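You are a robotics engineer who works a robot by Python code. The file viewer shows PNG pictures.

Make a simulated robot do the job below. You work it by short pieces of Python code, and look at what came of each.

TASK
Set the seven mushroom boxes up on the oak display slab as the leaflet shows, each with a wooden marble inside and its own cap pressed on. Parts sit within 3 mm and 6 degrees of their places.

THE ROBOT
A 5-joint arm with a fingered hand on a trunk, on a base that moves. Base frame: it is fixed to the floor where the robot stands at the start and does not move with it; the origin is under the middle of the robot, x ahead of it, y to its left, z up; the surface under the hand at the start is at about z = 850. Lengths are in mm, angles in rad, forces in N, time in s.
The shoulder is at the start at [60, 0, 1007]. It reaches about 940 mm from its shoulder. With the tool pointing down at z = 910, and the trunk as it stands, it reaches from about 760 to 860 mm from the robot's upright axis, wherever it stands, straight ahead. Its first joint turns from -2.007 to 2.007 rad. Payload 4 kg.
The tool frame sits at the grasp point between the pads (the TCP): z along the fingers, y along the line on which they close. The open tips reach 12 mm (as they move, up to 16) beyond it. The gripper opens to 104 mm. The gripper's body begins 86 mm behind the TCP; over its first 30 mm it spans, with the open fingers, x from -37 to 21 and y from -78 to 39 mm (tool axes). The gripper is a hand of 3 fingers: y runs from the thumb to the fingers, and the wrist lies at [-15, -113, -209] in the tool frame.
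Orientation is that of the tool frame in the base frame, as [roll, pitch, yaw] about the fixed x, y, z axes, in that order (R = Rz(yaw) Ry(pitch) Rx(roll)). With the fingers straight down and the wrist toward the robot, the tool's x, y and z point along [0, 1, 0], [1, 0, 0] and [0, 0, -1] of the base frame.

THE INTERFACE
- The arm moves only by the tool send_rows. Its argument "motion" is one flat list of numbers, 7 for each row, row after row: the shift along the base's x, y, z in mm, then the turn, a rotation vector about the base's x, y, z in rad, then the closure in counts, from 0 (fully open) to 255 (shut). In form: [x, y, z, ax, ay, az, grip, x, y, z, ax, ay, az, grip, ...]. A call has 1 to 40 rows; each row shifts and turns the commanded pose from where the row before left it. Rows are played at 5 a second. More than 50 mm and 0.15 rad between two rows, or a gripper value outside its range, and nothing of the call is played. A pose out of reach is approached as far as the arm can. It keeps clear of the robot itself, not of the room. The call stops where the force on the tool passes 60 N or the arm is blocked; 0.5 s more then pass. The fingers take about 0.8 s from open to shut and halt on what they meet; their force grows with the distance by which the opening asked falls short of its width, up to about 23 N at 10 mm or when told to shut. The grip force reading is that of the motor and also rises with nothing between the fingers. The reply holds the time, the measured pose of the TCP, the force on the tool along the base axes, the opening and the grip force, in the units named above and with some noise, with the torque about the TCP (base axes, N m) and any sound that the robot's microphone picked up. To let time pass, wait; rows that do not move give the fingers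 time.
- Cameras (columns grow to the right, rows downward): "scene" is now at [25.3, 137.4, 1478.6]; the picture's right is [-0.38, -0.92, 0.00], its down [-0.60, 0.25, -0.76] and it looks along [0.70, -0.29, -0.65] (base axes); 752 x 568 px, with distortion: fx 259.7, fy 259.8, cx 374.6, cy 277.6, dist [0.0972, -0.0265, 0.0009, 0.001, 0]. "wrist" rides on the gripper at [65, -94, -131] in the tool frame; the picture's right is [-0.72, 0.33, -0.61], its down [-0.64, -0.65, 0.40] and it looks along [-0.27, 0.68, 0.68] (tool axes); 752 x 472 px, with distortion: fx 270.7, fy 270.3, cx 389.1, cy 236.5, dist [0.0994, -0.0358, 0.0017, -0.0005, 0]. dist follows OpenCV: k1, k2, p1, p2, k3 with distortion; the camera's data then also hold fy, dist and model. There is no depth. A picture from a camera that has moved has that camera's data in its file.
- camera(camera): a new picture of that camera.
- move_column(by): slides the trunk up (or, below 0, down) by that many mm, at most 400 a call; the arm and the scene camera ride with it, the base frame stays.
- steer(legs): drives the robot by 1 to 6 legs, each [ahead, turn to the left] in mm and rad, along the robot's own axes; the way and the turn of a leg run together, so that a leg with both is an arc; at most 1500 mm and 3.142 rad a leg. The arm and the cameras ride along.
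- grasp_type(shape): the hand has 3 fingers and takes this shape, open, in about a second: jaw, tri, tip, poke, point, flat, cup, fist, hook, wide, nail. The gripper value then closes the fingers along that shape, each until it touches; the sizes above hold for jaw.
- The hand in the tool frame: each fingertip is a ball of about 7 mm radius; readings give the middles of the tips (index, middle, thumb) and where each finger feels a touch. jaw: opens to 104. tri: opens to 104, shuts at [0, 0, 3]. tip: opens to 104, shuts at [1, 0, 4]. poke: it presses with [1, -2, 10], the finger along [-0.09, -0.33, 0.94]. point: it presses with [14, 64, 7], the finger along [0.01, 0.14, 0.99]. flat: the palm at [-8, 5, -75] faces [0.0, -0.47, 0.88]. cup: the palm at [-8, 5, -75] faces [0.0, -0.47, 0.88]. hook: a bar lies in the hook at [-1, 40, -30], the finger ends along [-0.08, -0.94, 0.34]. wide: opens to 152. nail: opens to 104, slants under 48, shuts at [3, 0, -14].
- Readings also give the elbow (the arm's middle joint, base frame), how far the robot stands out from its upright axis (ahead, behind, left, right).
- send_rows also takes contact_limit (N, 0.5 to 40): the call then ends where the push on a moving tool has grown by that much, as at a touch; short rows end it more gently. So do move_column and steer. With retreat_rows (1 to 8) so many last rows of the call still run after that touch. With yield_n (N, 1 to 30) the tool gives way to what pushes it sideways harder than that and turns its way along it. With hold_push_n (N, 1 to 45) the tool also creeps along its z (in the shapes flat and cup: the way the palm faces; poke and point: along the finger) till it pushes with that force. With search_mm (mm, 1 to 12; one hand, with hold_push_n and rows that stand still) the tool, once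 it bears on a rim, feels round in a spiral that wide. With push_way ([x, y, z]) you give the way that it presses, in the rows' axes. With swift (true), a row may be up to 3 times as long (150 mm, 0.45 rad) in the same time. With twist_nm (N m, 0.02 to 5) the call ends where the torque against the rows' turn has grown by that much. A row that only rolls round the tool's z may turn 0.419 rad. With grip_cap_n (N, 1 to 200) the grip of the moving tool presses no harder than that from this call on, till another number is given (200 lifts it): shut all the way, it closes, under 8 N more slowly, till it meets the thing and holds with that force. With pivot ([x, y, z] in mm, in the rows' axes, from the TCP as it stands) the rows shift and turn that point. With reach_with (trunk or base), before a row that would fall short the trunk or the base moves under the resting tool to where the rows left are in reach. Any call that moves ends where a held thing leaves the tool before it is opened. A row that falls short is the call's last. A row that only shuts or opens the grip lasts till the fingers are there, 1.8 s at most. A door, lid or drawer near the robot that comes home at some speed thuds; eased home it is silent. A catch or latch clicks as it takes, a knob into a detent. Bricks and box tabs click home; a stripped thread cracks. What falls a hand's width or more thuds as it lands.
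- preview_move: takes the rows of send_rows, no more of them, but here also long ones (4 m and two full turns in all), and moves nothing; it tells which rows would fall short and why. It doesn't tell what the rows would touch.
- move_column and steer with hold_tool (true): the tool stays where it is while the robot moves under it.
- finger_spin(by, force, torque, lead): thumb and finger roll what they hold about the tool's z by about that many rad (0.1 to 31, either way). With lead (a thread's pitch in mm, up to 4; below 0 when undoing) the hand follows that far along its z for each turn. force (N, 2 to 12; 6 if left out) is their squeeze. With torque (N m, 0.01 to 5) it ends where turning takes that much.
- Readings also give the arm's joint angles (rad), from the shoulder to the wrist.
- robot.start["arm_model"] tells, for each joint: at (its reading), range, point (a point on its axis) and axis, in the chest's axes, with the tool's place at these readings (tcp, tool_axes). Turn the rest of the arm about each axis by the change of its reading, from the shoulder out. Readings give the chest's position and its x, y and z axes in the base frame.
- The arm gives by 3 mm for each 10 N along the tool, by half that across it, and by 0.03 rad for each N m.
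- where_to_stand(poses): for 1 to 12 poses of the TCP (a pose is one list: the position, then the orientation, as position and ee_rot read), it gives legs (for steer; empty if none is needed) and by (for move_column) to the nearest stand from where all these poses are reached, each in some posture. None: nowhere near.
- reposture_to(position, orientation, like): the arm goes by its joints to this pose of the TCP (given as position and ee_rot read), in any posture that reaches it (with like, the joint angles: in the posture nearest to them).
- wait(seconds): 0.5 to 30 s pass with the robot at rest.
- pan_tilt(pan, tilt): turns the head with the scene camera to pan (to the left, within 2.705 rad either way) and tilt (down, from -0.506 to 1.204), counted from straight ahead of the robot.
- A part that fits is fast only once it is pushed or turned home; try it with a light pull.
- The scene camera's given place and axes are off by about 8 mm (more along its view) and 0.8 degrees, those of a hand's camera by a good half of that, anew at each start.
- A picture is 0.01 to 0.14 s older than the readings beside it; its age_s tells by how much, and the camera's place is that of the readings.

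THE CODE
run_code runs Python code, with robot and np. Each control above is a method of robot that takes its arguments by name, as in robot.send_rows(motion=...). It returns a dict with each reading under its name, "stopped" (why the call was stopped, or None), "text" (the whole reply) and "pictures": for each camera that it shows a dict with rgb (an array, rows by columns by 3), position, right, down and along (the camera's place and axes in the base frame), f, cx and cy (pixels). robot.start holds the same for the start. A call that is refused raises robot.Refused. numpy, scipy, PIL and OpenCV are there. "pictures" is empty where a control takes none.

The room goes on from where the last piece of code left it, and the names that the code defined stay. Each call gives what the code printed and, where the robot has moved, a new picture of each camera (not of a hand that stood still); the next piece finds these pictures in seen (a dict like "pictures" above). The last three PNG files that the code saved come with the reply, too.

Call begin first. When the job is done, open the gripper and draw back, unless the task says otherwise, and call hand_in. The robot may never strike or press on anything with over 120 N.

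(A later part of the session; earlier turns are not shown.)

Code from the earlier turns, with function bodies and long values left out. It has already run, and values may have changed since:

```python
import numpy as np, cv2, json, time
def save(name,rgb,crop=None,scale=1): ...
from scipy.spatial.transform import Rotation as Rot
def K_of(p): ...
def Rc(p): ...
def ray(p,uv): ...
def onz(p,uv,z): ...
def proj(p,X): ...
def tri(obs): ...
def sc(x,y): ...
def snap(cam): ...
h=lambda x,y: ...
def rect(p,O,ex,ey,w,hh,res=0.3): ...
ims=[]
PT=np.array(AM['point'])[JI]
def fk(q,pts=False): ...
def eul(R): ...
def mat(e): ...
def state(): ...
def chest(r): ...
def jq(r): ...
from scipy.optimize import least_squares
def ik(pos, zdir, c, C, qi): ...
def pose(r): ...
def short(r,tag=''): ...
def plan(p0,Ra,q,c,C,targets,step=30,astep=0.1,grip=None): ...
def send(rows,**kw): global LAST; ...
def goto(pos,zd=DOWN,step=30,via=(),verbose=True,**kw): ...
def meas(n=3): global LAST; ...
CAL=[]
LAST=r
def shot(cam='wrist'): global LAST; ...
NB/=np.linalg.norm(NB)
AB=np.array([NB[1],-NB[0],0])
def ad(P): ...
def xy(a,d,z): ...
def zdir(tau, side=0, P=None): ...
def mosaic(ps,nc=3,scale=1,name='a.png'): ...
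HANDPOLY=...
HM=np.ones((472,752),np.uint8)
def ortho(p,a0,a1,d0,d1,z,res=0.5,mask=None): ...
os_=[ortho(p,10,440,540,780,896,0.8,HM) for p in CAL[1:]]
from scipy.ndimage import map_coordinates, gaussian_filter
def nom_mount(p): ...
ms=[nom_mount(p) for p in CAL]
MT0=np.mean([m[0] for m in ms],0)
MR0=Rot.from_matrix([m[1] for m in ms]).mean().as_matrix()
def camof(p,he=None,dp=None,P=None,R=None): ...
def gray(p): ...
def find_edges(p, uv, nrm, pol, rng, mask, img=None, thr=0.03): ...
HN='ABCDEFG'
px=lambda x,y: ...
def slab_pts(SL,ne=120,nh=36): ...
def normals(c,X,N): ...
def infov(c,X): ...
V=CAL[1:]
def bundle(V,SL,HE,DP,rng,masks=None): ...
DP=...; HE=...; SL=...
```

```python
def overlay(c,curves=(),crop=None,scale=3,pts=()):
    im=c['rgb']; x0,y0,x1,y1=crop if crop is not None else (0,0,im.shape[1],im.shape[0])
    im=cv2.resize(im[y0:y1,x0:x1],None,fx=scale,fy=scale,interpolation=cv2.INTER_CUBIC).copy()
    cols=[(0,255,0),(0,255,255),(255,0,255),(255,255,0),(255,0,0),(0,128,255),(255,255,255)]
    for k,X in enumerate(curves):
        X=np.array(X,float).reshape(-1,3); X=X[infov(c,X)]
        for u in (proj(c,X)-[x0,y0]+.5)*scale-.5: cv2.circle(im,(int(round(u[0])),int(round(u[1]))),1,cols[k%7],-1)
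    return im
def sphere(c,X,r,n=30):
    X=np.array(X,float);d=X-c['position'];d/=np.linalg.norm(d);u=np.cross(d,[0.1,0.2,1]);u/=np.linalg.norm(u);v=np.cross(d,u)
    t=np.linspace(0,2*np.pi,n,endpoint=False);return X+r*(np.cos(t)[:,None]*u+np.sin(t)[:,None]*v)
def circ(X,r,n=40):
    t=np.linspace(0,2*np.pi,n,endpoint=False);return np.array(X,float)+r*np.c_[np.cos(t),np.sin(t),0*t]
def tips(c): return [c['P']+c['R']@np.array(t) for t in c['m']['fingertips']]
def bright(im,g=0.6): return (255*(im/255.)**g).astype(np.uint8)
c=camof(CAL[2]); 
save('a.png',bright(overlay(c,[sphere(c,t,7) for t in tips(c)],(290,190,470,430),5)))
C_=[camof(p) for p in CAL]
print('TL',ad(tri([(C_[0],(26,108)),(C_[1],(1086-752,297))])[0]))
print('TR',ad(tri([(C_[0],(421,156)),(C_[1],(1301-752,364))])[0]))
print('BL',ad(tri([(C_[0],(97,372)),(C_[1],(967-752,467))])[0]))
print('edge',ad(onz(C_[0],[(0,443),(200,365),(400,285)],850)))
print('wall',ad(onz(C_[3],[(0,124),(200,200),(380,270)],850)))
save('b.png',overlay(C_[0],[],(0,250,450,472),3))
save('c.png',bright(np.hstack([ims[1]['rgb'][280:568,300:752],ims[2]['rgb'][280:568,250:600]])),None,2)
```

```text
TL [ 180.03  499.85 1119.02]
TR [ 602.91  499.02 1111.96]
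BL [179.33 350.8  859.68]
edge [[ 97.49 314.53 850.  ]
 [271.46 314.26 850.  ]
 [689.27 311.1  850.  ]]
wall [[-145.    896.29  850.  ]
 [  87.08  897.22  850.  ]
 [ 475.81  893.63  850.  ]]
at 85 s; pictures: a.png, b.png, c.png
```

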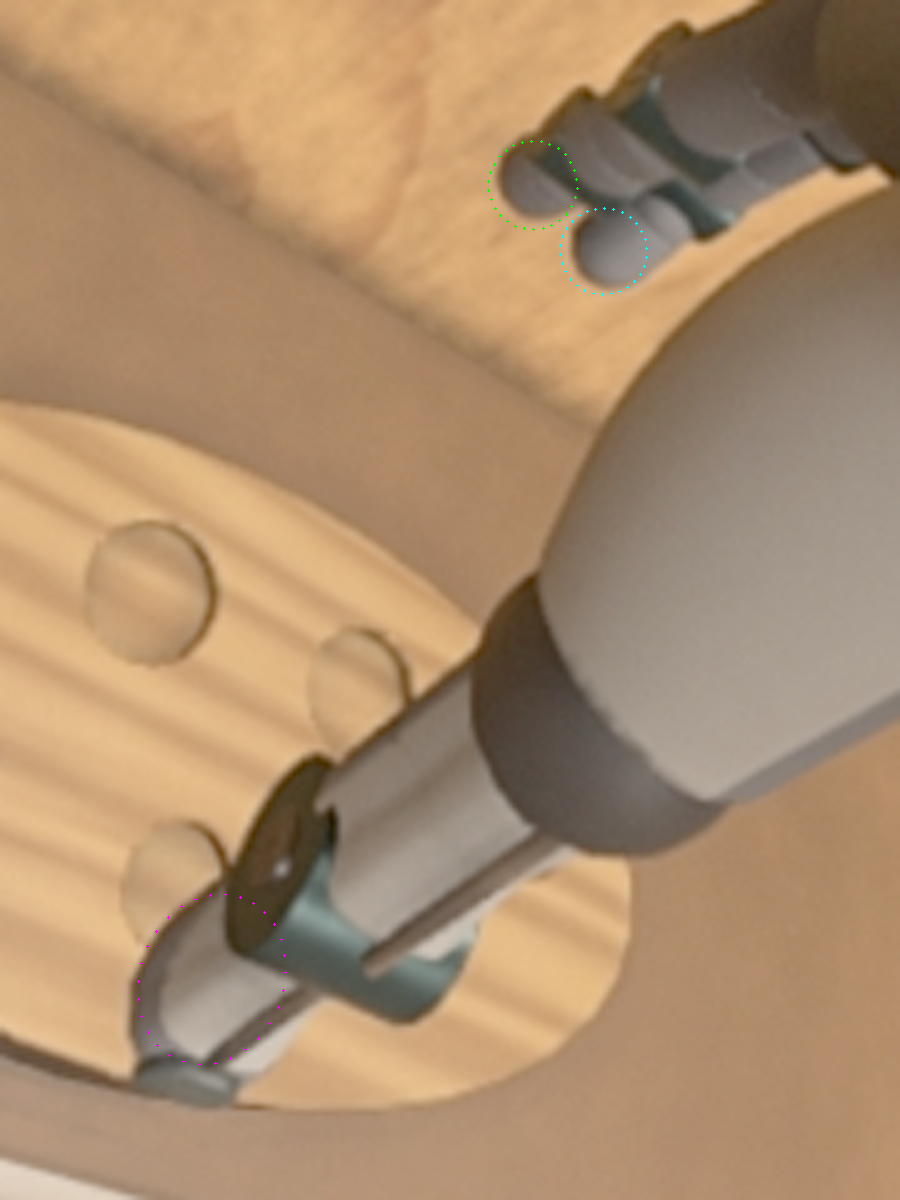

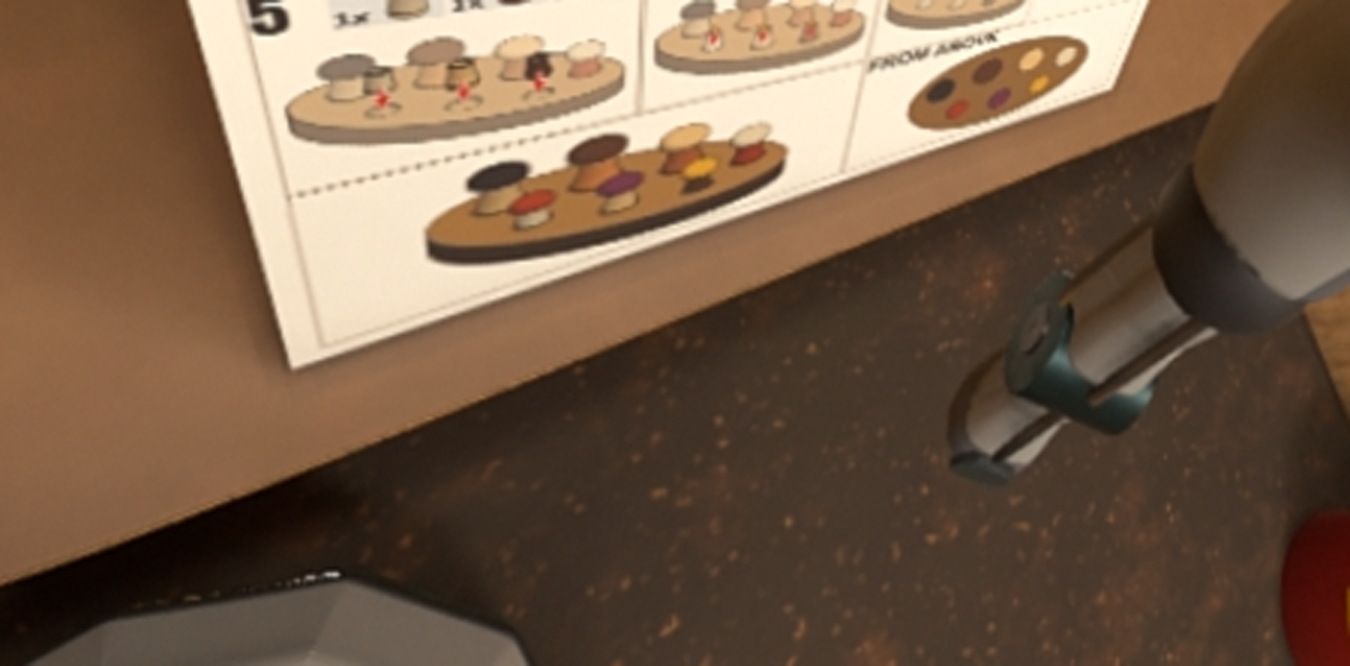

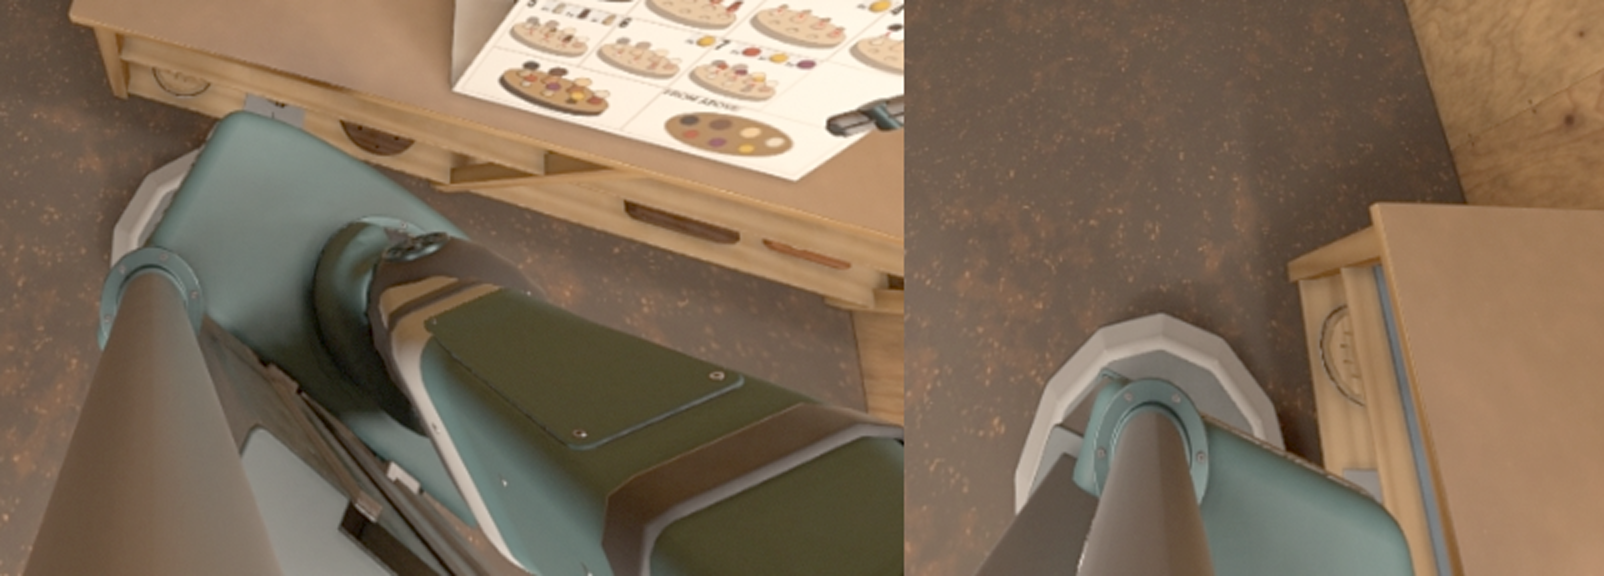

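```python
for z in (0,100,200):
    print(z,onz(C_[0],[(113,442),(172,460),(35,457)],z))
goto((450,330,1150),zdir(0,0,(450,330,0)))
BV=[]
for P,tau,side in [((250,400,1150),30,0),((130,430,1120),45,0),((30,480,1120),30,0)]:
    goto(P,zdir(tau,side,P)); BV.append(shot()); print(LAST['stands out'])
mosaic([bright(b['rgb']) for b in BV],2)
```

```text
0 [[ 266.7   -64.72    0.  ]
 [ 182.01 -220.15    0.  ]
 [ 261.59  100.9     0.  ]]
100 [[ 272.45  -66.97  100.  ]
 [ 194.   -210.95  100.  ]
 [ 267.71   86.43  100.  ]]
200 [[ 278.2   -69.23  200.  ]
 [ 205.99 -201.75  200.  ]
 [ 273.84   71.97  200.  ]]
 t 86.8 pos [451.9, 331.7, 1146.1] rot [-3.139, 0.0, 2.246] F [-0.6, 0.4, 0.3] open 103.8 gf 0.0   []
 t 88.9 pos [247.9, 395.8, 1152.4] rot [-2.621, 0.004, 2.699] F [-0.4, -0.1, 0.4] open 103.8 gf 0.1   []
[319.0, 286.0, 472.0, 326.0]
 t 90.9 pos [131.1, 432.3, 1120.9] rot [-2.347, -0.006, 2.982] F [0.2, -0.3, -0.7] open 103.8 gf 0.1   []
[286.0, 286.0, 548.0, 326.0]
 t 92.7 pos [30.9, 481.9, 1121.6] rot [-2.627, 0.003, -3.083] F [0.0, 0.1, -0.4] open 103.8 gf 0.1   []
[286.0, 286.0, 569.0, 326.0]
at 93 s; pictures: scene, wrist, a.png
```

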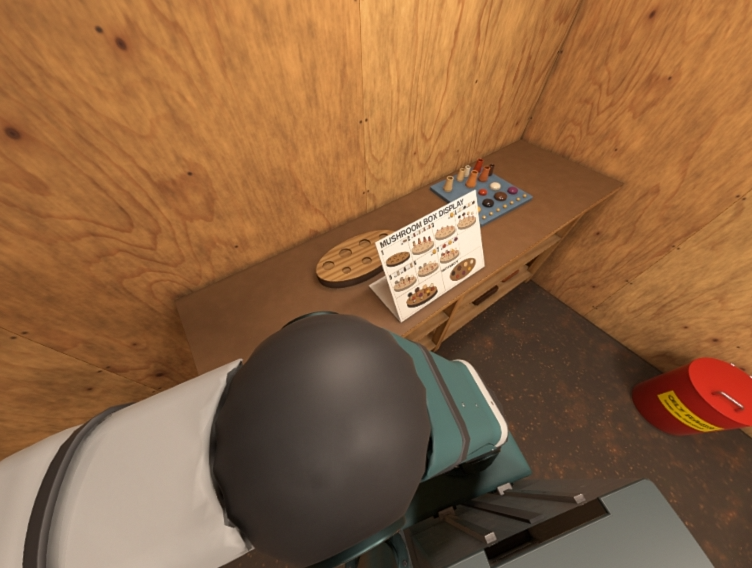

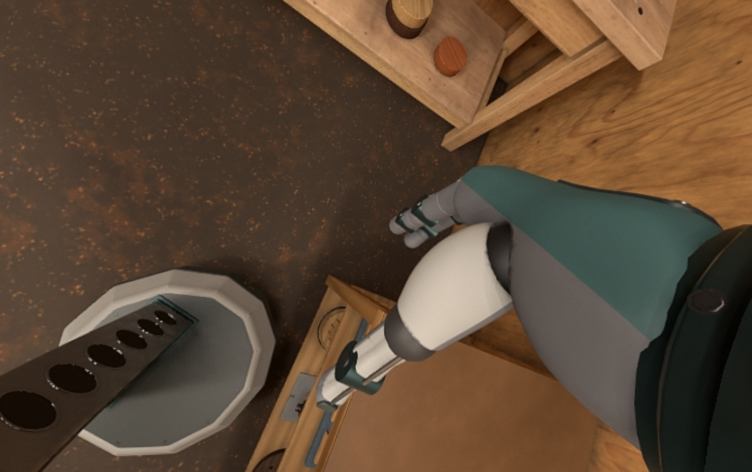

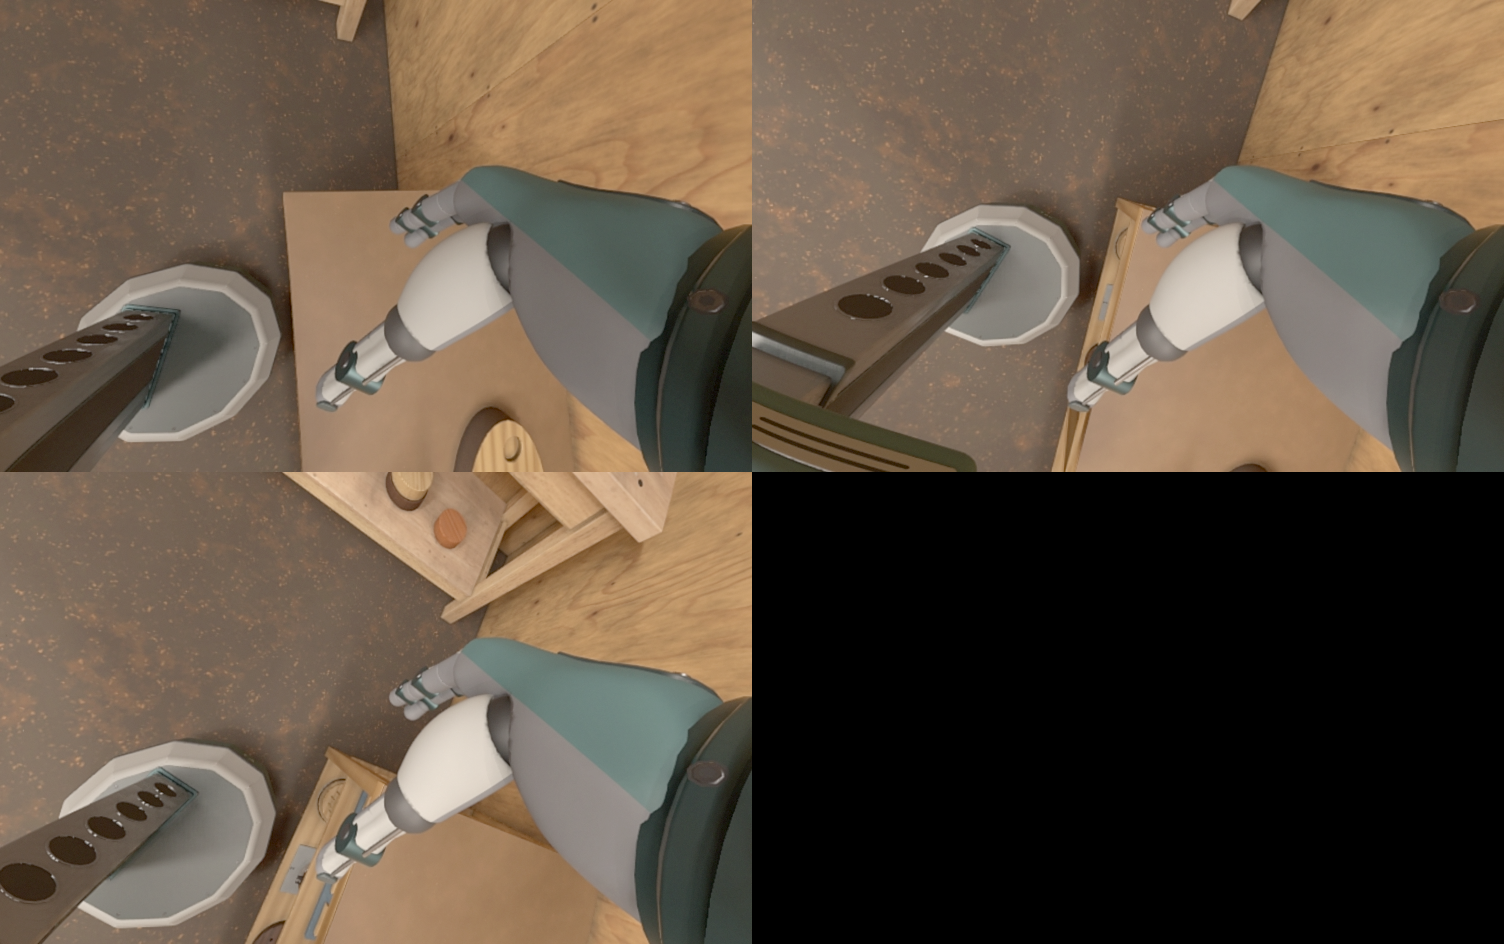

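```python
B_=[camof(p) for p in BV]
X,e=tri([(B_[1],(1117-752,198)),(B_[2],(329,275))]);print('foot',ad(X),e)
print('foot z0',ad(onz(B_[2],[(329,275)],0)),ad(onz(B_[1],[(365,198)],0)))
for z in (0,150,300):
    print(z,ad(onz(B_[2],[(322,297),(285,385),(247,470)],z)).tolist())
print('corner',ad(onz(B_[0],[(283,192),(301,470)],853)))
Sx=seen['scene']
print('scene legs',ad(onz(Sx,[(437,351),(529,281)],0)))
save('a.png',bright(B_[2]['rgb']),(200,240,460,472),4)
save('b.png',bright(Sx['rgb']),(380,130,640,380),4)
```

```text
foot [-402.29  363.4    51.23] [array([ 0.1, -0.3]), array([-0.2,  0.3])]
foot z0 [[-401.93  373.8     0.  ]] [[-399.88  368.83    0.  ]]
0 [[-299.45959382884024, 385.29824578633907, 0.0], [83.14463435714198, 393.2512229169566, 0.0], [401.9144672671684, 391.6826517723737, 0.0]]
150 [[-316.8116802424983, 354.43533428224686, 150.0], [21.200606774956636, 361.4614040182322, 150.0], [302.81830024622195, 360.07564745604304, 150.0]]
300 [[-334.1637666561562, 323.57242277815476, 300.0], [-40.74342080722865, 329.6715851195078, 299.9999999999999], [203.72213322527548, 328.4686431397124, 299.9999999999999]]
corner [[-408.29  318.61  853.  ]
 [  21.08  315.26  853.  ]]
scene legs [[ 608.64  388.35    0.  ]
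 [1598.16  390.92    0.  ]]
at 93 s; pictures: a.png, b.png
```

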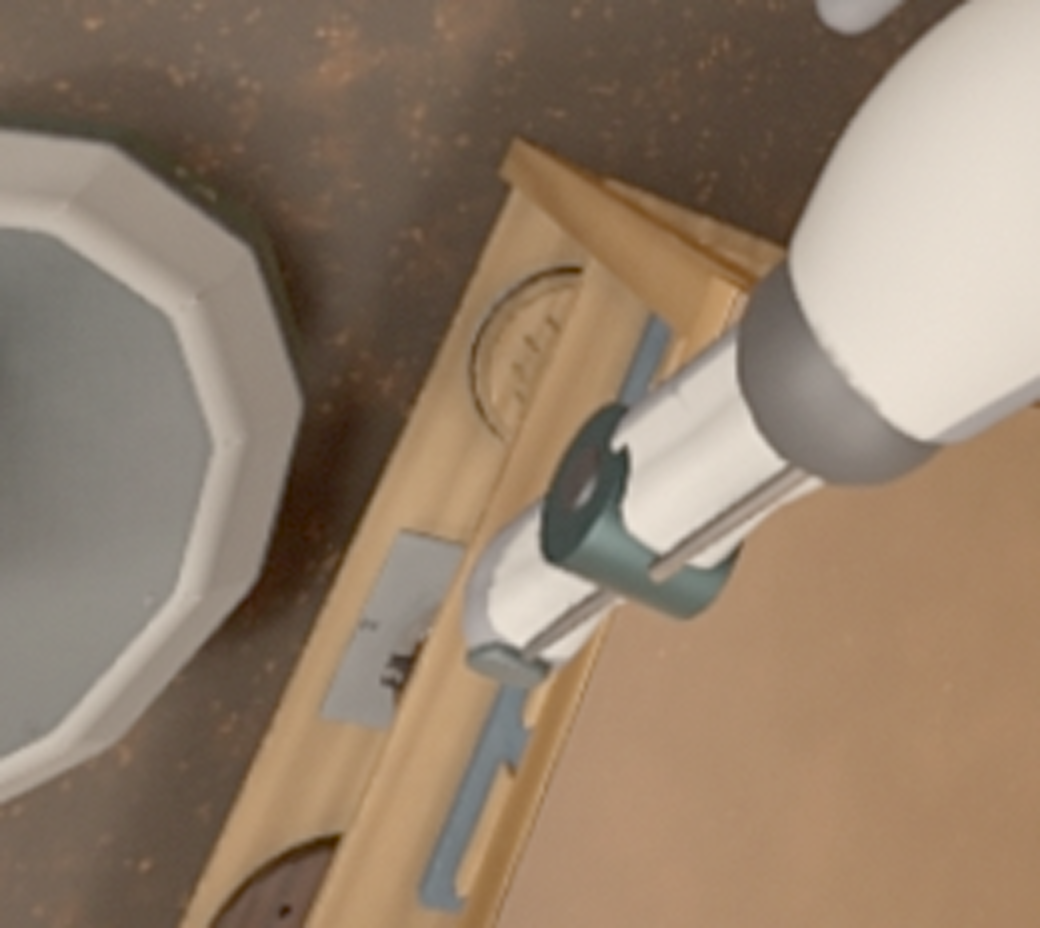

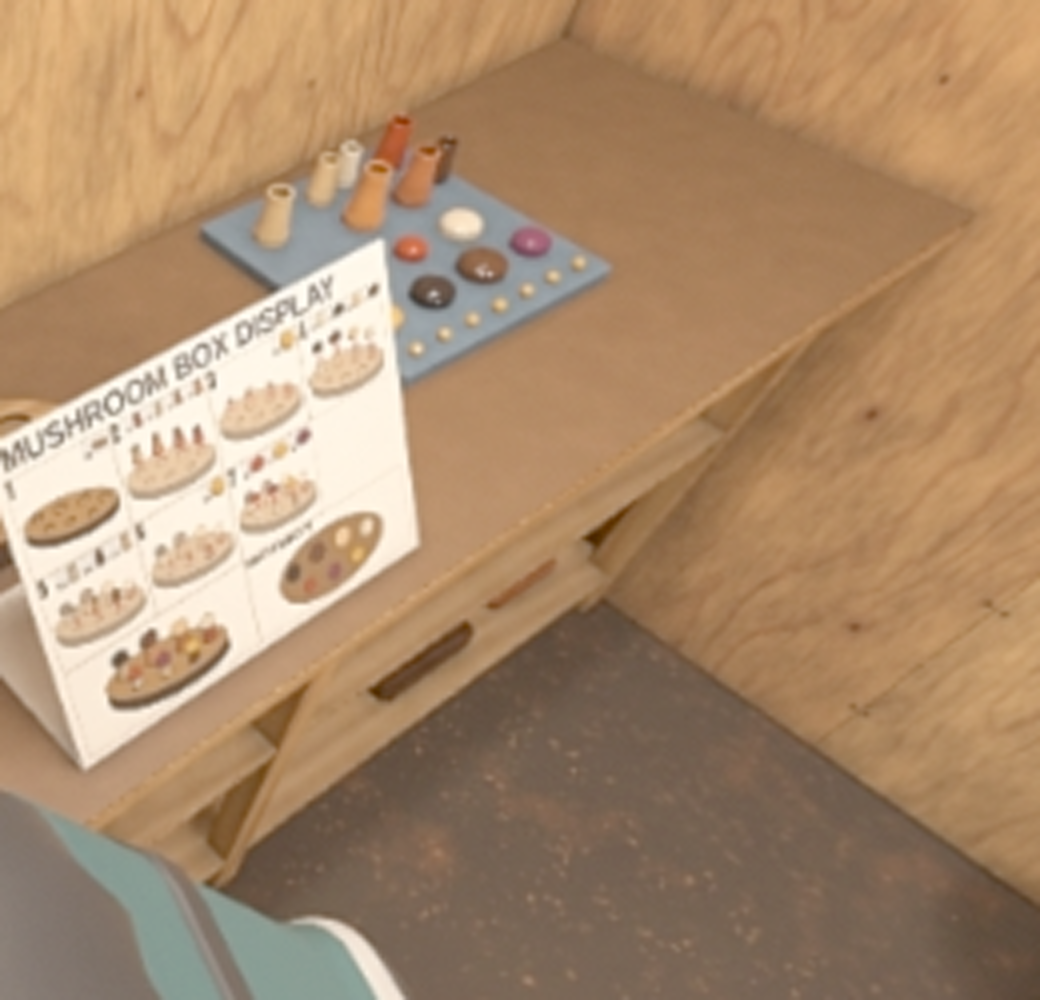

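```python
def joints(r):
    c,C=chest(r); p,R,J=fk(jq(r),True); return [c+C@j for j in J]
for b in BV: print(b['m']['stands out'],joints(b['m'])[3],b['m']['position'])
print('can',ad(onz(Sx,[(640,405),(660,430),(690,433)],0)))
goto((450,330,1220),zdir(0,0,(450,330,0)),via=[(250,430,1180)])
goto((500,0,1240))
goto((440,-200,1240))
robot.pan_tilt(pan=-0.6,tilt=0.5)
Sa=shot('scene')
def wr_ov(S,scale=5):
    m=S['m'];J=joints(m);P,R=pose(m);u=proj(S,J[3])[0].astype(int)
    return bright(overlay(S,[sphere(S,J[3],50),sphere(S,J[4],40),np.linspace(J[2],J[3],20),np.linspace(J[3],J[3]+R@np.array([0,.6,.8])*200,21),sphere(S,P+R@MT0,15),[P+R@np.array(t) for t in m['fingertips']]],(u[0]-90,u[1]-60,u[0]+110,u[1]+130),scale))
save('a.png',wr_ov(Sa))
```

```text
[319.0, 286.0, 472.0, 326.0] [ 263.91  394.73 1390.59] [247.5, 395.9, 1152.4]
[286.0, 286.0, 548.0, 326.0] [ 159.87  498.44 1348.24] [131.3, 432.6, 1120.8]
[286.0, 286.0, 569.0, 326.0] [  45.07  488.17 1358.55] [30.5, 481.9, 1121.6]
can [[1302.43 -469.44    0.  ]
 [1253.17 -580.88    0.  ]
 [1362.65 -673.41    0.  ]]
 t 96.9 pos [452.3, 328.6, 1217.1] rot [-3.135, 0.004, 2.243] F [-0.8, -0.9, -0.1] open 103.8 gf 0.0   []
 t 99.9 pos [494.2, -0.6, 1242.6] rot [3.139, 0.004, 1.538] F [0.0, 0.5, 0.3] open 103.8 gf 0.0   []
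 t 102.4 pos [442.0, -203.9, 1236.4] rot [3.141, 0.003, 1.051] F [0.6, 0.8, 0.4] open 103.8 gf 0.1   []
at 104 s; pictures: scene, wrist, a.png
```

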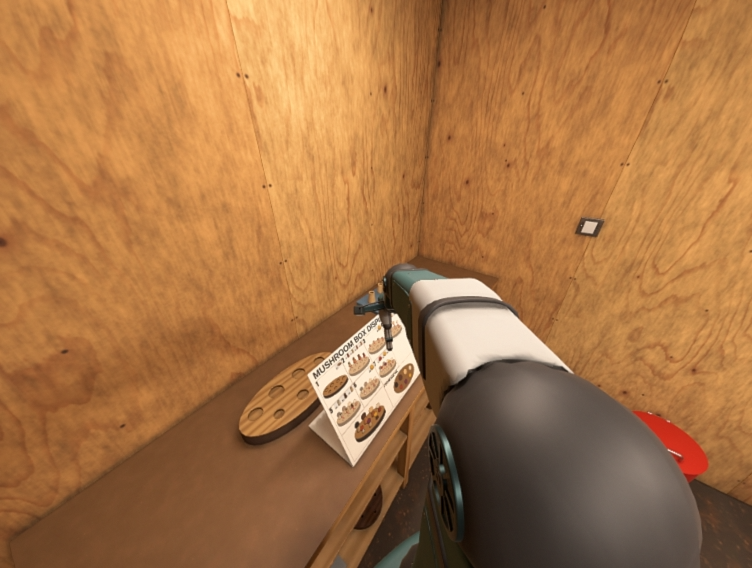

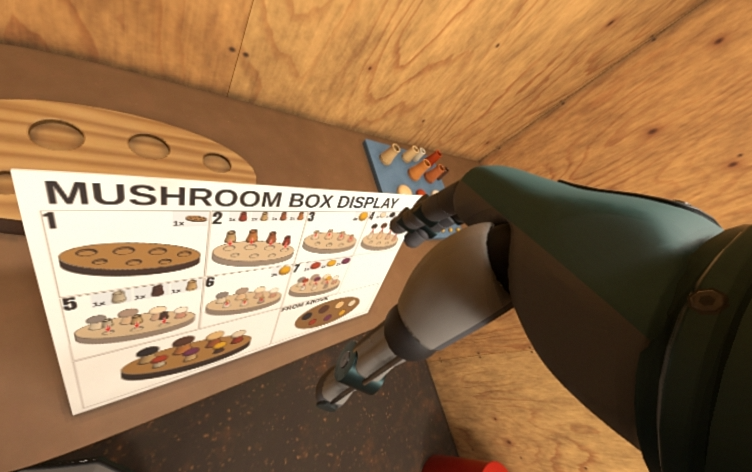

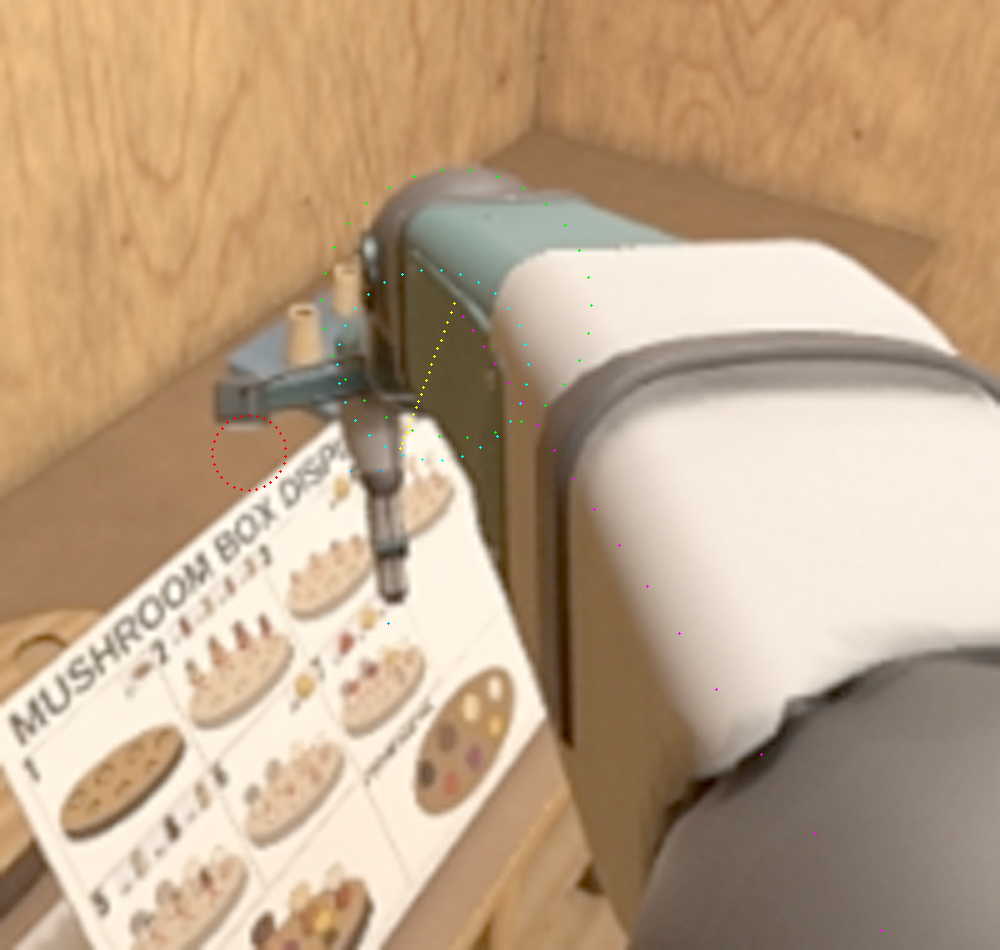

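```python
LF0=np.array([180,350,853.]);LFU=np.array([423,0,0.]);LFV=np.array([0,152,266.])
def leaf_dist(Xad):
    Xad=np.atleast_2d(Xad); d=Xad-LF0; u=np.clip(d@LFU/(LFU@LFU),0,1); v=np.clip(d@LFV/(LFV@LFV),0,1)
    return np.linalg.norm(d-u[:,None]*LFU-v[:,None]*LFV,axis=1)
def body(q,c,C):
    p,R,J=fk(q,True); p=c+C@p;R=C@R;J=[c+C@j for j in J]
    ax=R@np.array([0,.6,.8]); S=[];r=[];nm=[]
    for t in np.linspace(0,1,12): S.append(J[3]+(J[2]-J[3])*t); r.append(50+20*t); nm.append('fore' if t else 'wrist')
    for t in np.linspace(15,130,8): S.append(J[3]+ax*t); r.append(45 if t<100 else 38); nm.append('roll')
    cm=p+R@(MT0+HE[:3]); S.append(cm-R@MR0[:,2]*12); r.append(22); nm.append('cam')
    for t in [(0,-60,2),(0,-62,-40),(0,-60,-80),(0,60,3)]: S.append(p+R@np.array(t)); r.append(15); nm.append('fing')
    return np.array(S),np.array(r),nm
def clear(q,c,C):
    S,r,nm=body(q,c,C); d=leaf_dist(ad(S))-r; i=d.argmin(); return d[i],nm[i]
HB=np.arctan2(NB[1],NB[0])
def stand(a,d,h,zc):
    return xy(a,d,zc),Rot.from_rotvec([0,0,HB+h]).as_matrix()
def test(a,d,h,zc,P,tau,side=0):
    c,C=stand(a,d,h,zc); sh=c+C@PT[0]; u=P-sh;u[2]=0;u/=np.linalg.norm(u); l=np.array([-u[1],u[0],0])
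    z=-np.tan(np.radians(tau))*u+np.tan(np.radians(side))*l+np.array([0,0,-1.])
    uu=C.T@u
    q,R,e=ik(P,z,c,C,np.array([-np.arctan2(uu[1],uu[0]),.9,1.2,.3,0])); 
    if e>1: return None
    return clear(q,c,C)+(q,)
HOLE={HN[k]:SL[6+3*k:9+3*k] for k in range(7)}
for k,zz in zip('ABCDEFG',[945]*4+[925]*3):
  P=xy(HOLE[k][0],HOLE[k][1],zz)
  for tau in (0,6,12):
    out=[]
    for h,d in ((-np.pi/2,-10),(-0.7,15)):
      best=None
      for a in range(-500,300,25):
        t=test(a,d,h,1206,P,tau)
        if t and t[2][2]>0.55 and (best is None or t[0]>best[0]): best=(round(t[0]),t[1],a)
      out.append(best)
    print(k,tau,out)
```

```text
A 0 [(105, 'wrist', -350), (122, 'roll', -425)]
A 6 [(102, 'fore', -300), (121, 'wrist', -400)]
A 12 [(100, 'fore', -250), (119, 'fore', -350)]
B 0 [(39, 'fore', -225), (63, 'fore', -325)]
B 6 [(42, 'fore', -175), (64, 'fore', -300)]
B 12 [(49, 'fore', 175), (70, 'fore', 200)]
C 0 [(26, 'fore', 225), (34, 'fore', 275)]
C 6 [(41, 'fore', 250), (53, 'fore', 275)]
C 12 [(49, 'fore', 250), (69, 'fore', 275)]
D 0 [(17, 'fore', 275), (24, 'fore', -25)]
D 6 [(35, 'fore', 275), (43, 'fore', 275)]
D 12 [(49, 'fore', 275), (61, 'fore', 275)]
E 0 [(52, 'roll', -400), (63, 'roll', -450)]
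E 6 [(45, 'wrist', -350), (57, 'roll', -425)]
E 12 [(45, 'wrist', -325), (55, 'roll', -400)]
F 0 [(-22, 'wrist', -325), (-10, 'wrist', -375)]
F 6 [(-10, 'fore', -200), (-2, 'fore', -325)]
F 12 [(9, 'fore', 275), (12, 'wrist', 275)]
G 0 [(-24, 'fore', -200), (-20, 'wrist', -200)]
G 6 [(-8, 'wrist', -50), (-3, 'fore', -125)]
G 12 [(11, 'fore', 275), (14, 'wrist', 275)]
at 104 s; pictures: none, as the robot has not moved
```

```python
def base(r=None):
    r=LAST if r is None else r
    x,y,h=r['robot x, y, heading']; a,d,_=ad([x,y,0]); return np.array([a,d,(h-HB+np.pi)%(2*np.pi)-np.pi])
def steer(legs,**kw):
    global LAST
    LAST=robot.steer(legs=[[float(a),float(b)] for a,b in legs],**kw); print('steer',np.round(legs,3).tolist(),'->',base().round(3).tolist(),LAST['stopped'] or '',LAST['position'],LAST['t']); return LAST
goto((580,0,1240))
steer([[-15,0]])
steer([[0,-np.pi/2-base()[2]]],hold_tool=True)
print(LAST['text'])
Wt=shot(); c=camof(Wt)
X,N,idx=slab_pts(SL)
save('a.png',overlay(c,[X],None,2))
```

```text
t 106.9 pos [582.3, 1.0, 1241.8] rot [-3.137, -0.007, 1.536] F [0.5, 0.1, 0.4] open 103.8 gf 0.0   []
steer [[-15, 0]] -> [-6.883, -17.937, -0.332]  [566.0, 1.0, 1241.6] 108.0
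steer [[0.0, -1.239]] -> [-6.646, -16.01, -0.473]  [566.1, -0.4, 1242.0] 110.3
t: 110.3
position: [566.1, -0.4, 1242.0]
ee_rot: [-3.138, -0.015, 1.537]
wrist_force: [0.5, -0.1, 0.3]
wrist_torque: [0.04, 0.03, -0.02]
opening: 103.8
grip_force: 0.0
shape: jaw
fingertips: [[5.9, 57.8, 2.8], [-10.9, 58.9, 4.2], [-0.1, -58.9, 1.9]]
joint angles: [-0.131, 0.08, 0.0, 1.854, 0.0, 0.564, 0.023]
elbow: [108.1, -11.2, 1541.7]
trunk travel left (down, up): [-720.0, 270.0]
robot x, y, heading: [-17.3, 1.1, -0.143]
stands out: [654.0, 286.0, 326.0, 326.0]
chest position: [-16.0, 0.5, 1206.3]
chest axes: [[0.9894, -0.1449, 0.0], [0.1449, 0.9894, -0.0001], [0.0, 0.0001, 1.0]]
head pan, tilt: [-0.599, 0.497]
cut short: leg 1
at 111 s; pictures: scene, wrist, a.png
```

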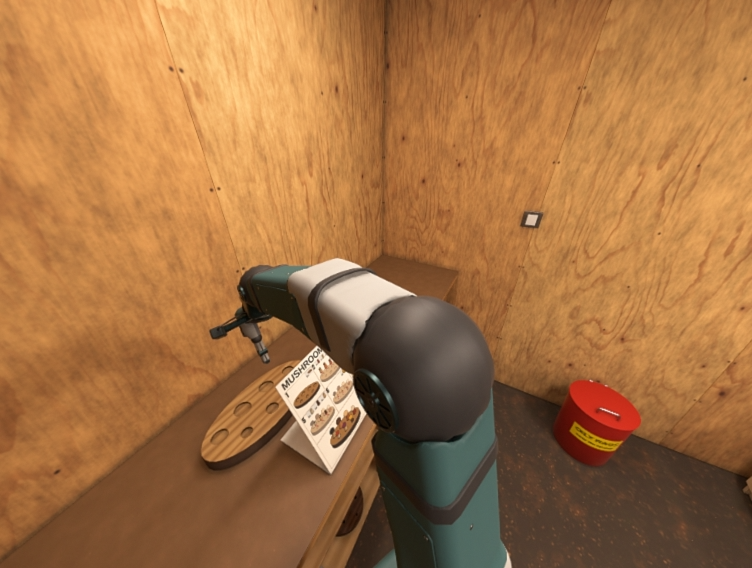

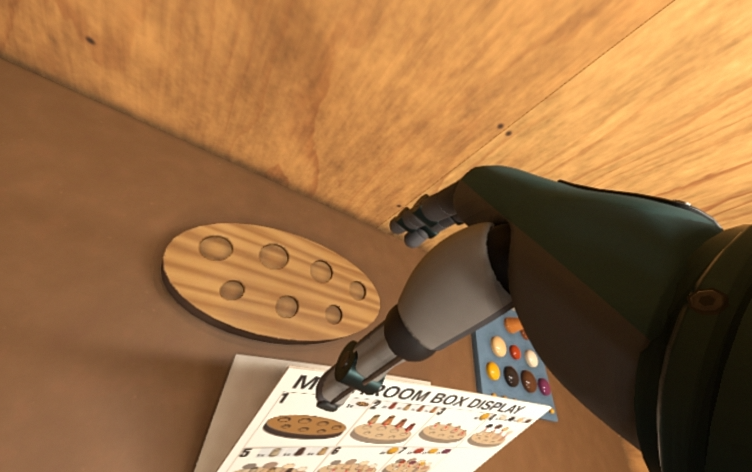

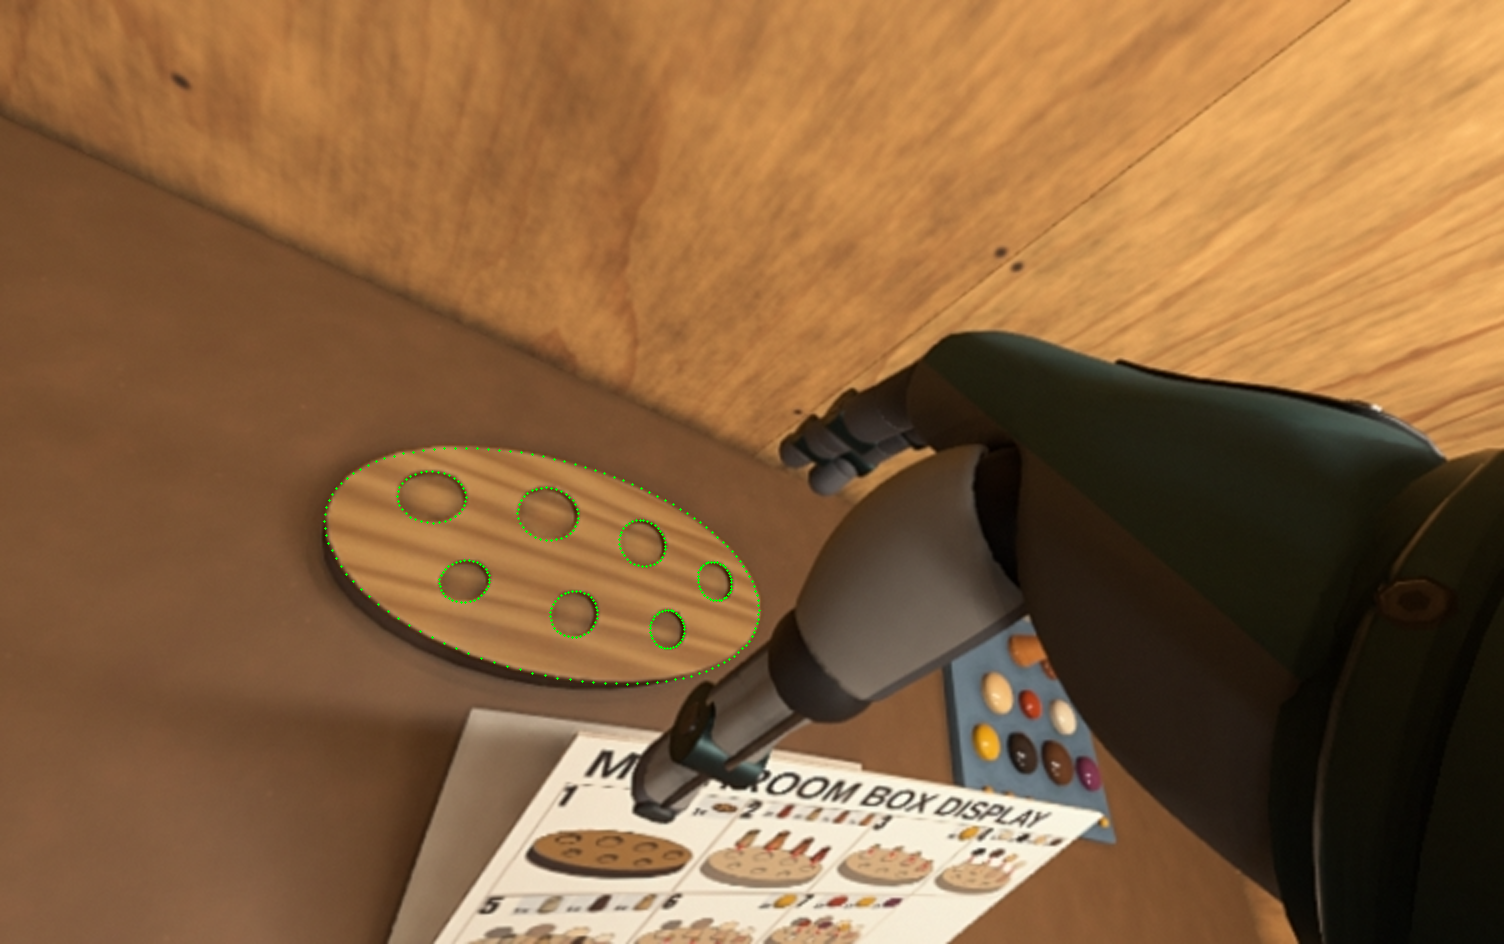

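```python
def shoulder(r=None):
    c,C=chest(LAST if r is None else r); return c+C@PT[0]
def arc_targets(p0,z0,P,tau,side=0,step=35):
    sh=shoulder(); P=np.array(P,float)
    u0=(p0-sh)[:2];u1=(P-sh)[:2]; r0,r1=np.linalg.norm(u0),np.linalg.norm(u1)
    c,C=chest(LAST); hd=np.arctan2(C[1,0],C[0,0]); wr=lambda a:(a-hd+np.pi)%(2*np.pi)-np.pi+hd
    a0,a1=wr(np.arctan2(u0[1],u0[0])),wr(np.arctan2(u1[1],u1[0]))
    e=np.r_[u0/r0,0];l=np.array([-e[1],e[0],0]); t0=np.degrees(np.arctan2(-z0@e,-z0[2])); s0=np.degrees(np.arctan2(z0@l,-z0[2]))
    L=np.sqrt(((a1-a0)*max(r0,r1))**2+(r1-r0)**2+(P[2]-p0[2])**2)
    n=int(max(1,np.ceil(L/step),np.ceil(abs(a1-a0)/0.08),np.ceil(abs(tau-t0)/4),np.ceil(abs(side-s0)/3)))
    T=[]
    for i in range(1,n+1):
        f=i/n;a=a0+(a1-a0)*f;rr=r0+(r1-r0)*f;X=np.array([sh[0]+rr*np.cos(a),sh[1]+rr*np.sin(a),p0[2]+(P[2]-p0[2])*f])
        T.append((X,zdir(t0+(tau-t0)*f,s0+(side-s0)*f,X)))
    return T
MINCL=8
def run_targets(T,verbose=True,step=45,check=True,**kw):
    r=LAST;p0,Ra=pose(r);c,C=chest(r);q=jq(r);rows=[];mc=(1e9,'')
    for X,z in T:
        rw,q=plan(p0,Ra,q,c,C,[(X,z)],step,0.12); rows+=rw; p0=np.array(X,float); Ra=C@fk(q)[1]; mc=min(mc,clear(q,c,C))
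    if check and mc[0]<MINCL: raise RuntimeError(f'leaflet clearance {mc}')
    r=send(rows,**kw)
    if verbose: short(r,f'[cl {mc[0]:.0f}] ad{ad(r["position"]).round(1).tolist()}')
    return r
def swing(P,tau=0,side=0,step=35,**kw):
    p0,Ra=pose(LAST); return run_targets(arc_targets(p0,Ra[:,2],P,tau,side,step),**kw)
steer([[0,-np.pi/2-base()[2]]])
swing(xy(200,620,1240))
def fit_pose(p,rngs=(6,3,2),mask=None,sel=None,prior=(4,4,2,4,4,8),dp0=None):
    dp=np.zeros(6) if dp0 is None else dp0.copy(); X,N,idx=slab_pts(SL,160,48); mask=HM if mask is None else mask
    for rng in rngs:
        c=camof(p,None,dp); uv,n=normals(c,X,N); e,ok=find_edges(p,uv,n,1,rng,mask); ok&=infov(c,X)
        if sel is not None: ok&=sel(c,X,idx)
        def f(d):
            r=((proj(camof(p,None,d),X[ok])-e[ok])*n[ok]).sum(1)/0.6
            return np.r_[np.sign(r)*np.sqrt(np.log1p(r*r)),d/np.array(prior)]
        o=least_squares(f,dp); dp=o.x
    return dp,ok.sum(),np.sqrt(np.mean(o.fun**2))
Wt=shot(); print(fit_pose(Wt)); 
save('a.png',overlay(camof(Wt),[X],None,2))
```

```text
steer [[0.0, -1.098]] -> [-6.829, -19.013, -1.568]  [254.0, -517.1, 1240.4] 114.0
[cl 103] ad[199.6, 618.6, 1239.2] t 119.1 pos [649.9, 11.6, 1239.2] rot [-3.14, -0.001, 1.652] F [-0.7, 0.2, -0.1] open 103.8 gf 0.1   []
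(array([-0.83,  1.04, -0.85, -4.44, -1.54,  0.6 ]), np.int64(421), np.float64(0.6027577128802268))
at 120 s; pictures: scene, wrist, a.png
```

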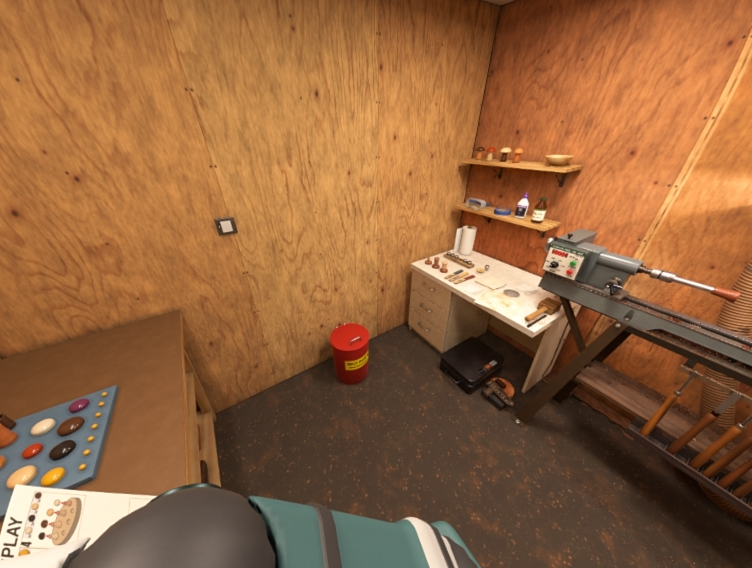

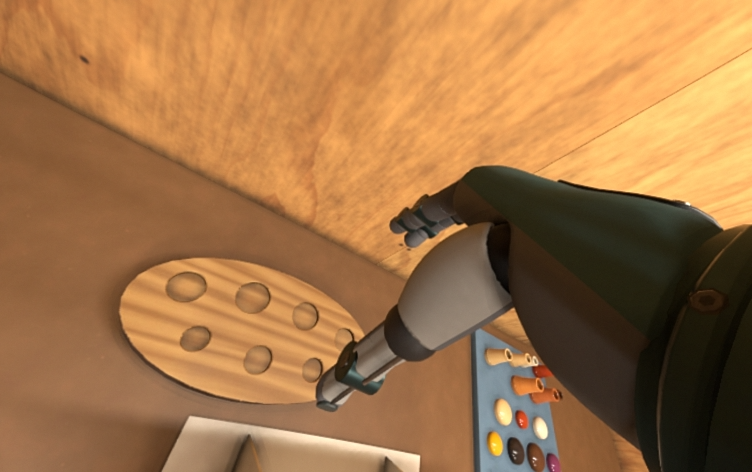

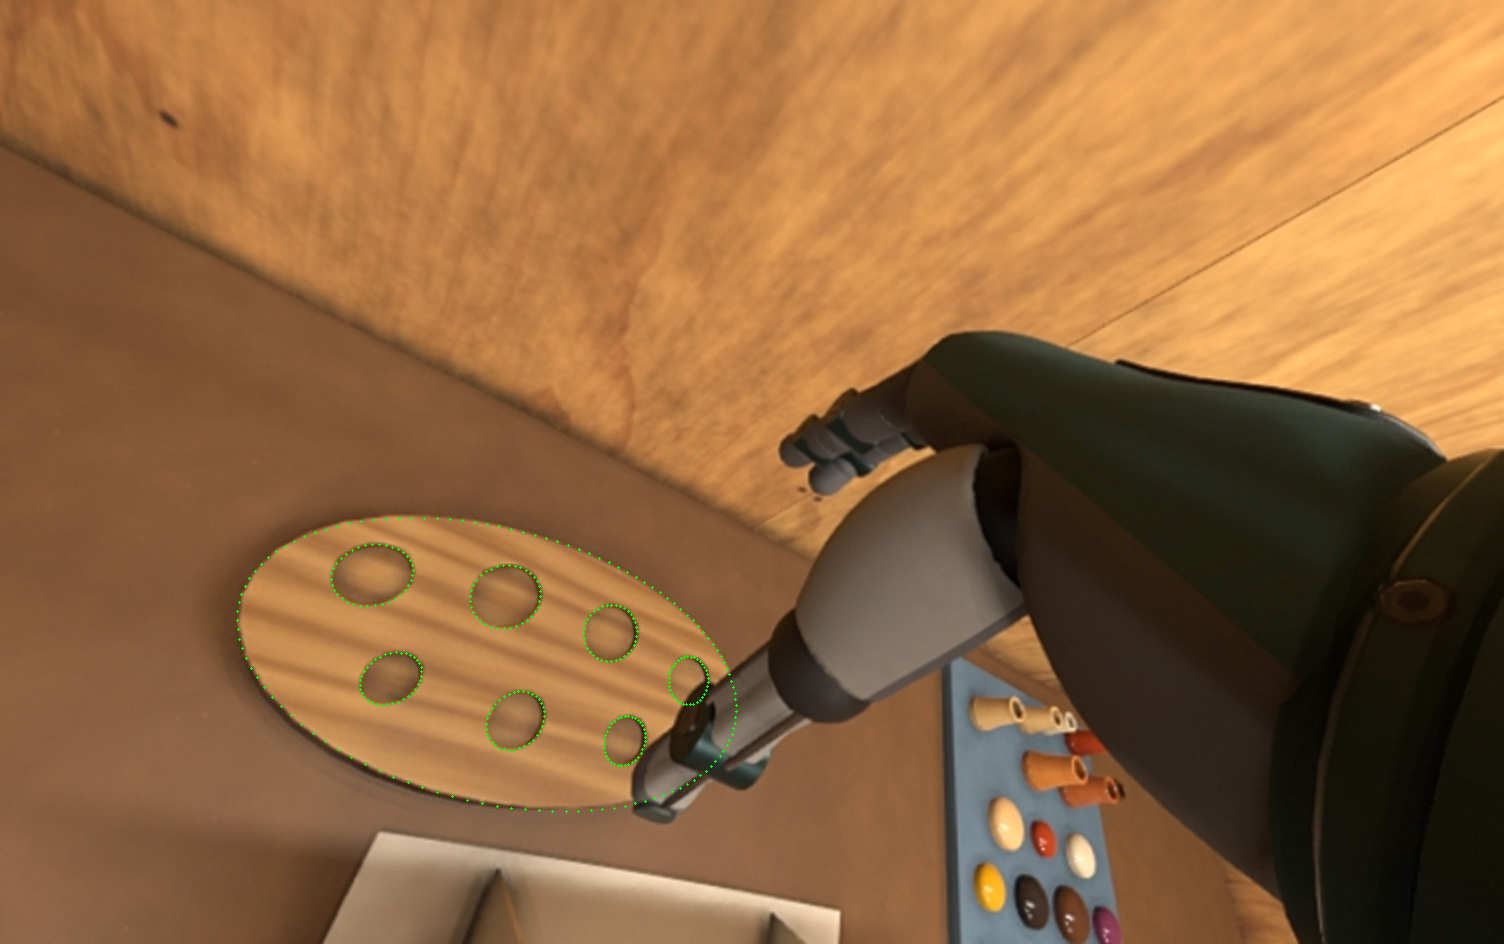

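```python
steer([[850,0]])
robot.pan_tilt(pan=1.3,tilt=0.95)
TV=[shot()]
for P,tau,side in [((1000,560,1200),0,0),((900,600,1150),0,0),((1120,600,1130),10,0)]:
    swing(xy(*P),tau,side); TV.append(shot())
mosaic(TV,2)
```

```text
steer [[850, 0]] -> [848.408, -15.009, -1.569]  [929.1, -797.9, 1240.1] 124.0
[cl 366] ad[999.8, 561.2, 1199.0] t 127.9 pos [854.9, -764.0, 1199.0] rot [3.138, -0.001, 1.715] F [0.0, 0.4, -0.3] open 103.8 gf 0.0   []
[cl 268] ad[902.6, 598.1, 1148.9] t 129.7 pos [858.3, -660.1, 1148.9] rot [-3.138, 0.002, 1.887] F [0.3, -0.5, 0.7] open 103.8 gf 0.0   []
[cl 289] ad[1119.6, 599.1, 1131.4] t 132.7 pos [929.6, -865.1, 1131.4] rot [-2.97, 0.002, 1.548] F [-0.1, 0.0, 0.3] open 103.8 gf 0.1   []
at 133 s; pictures: scene, wrist, a.png
```

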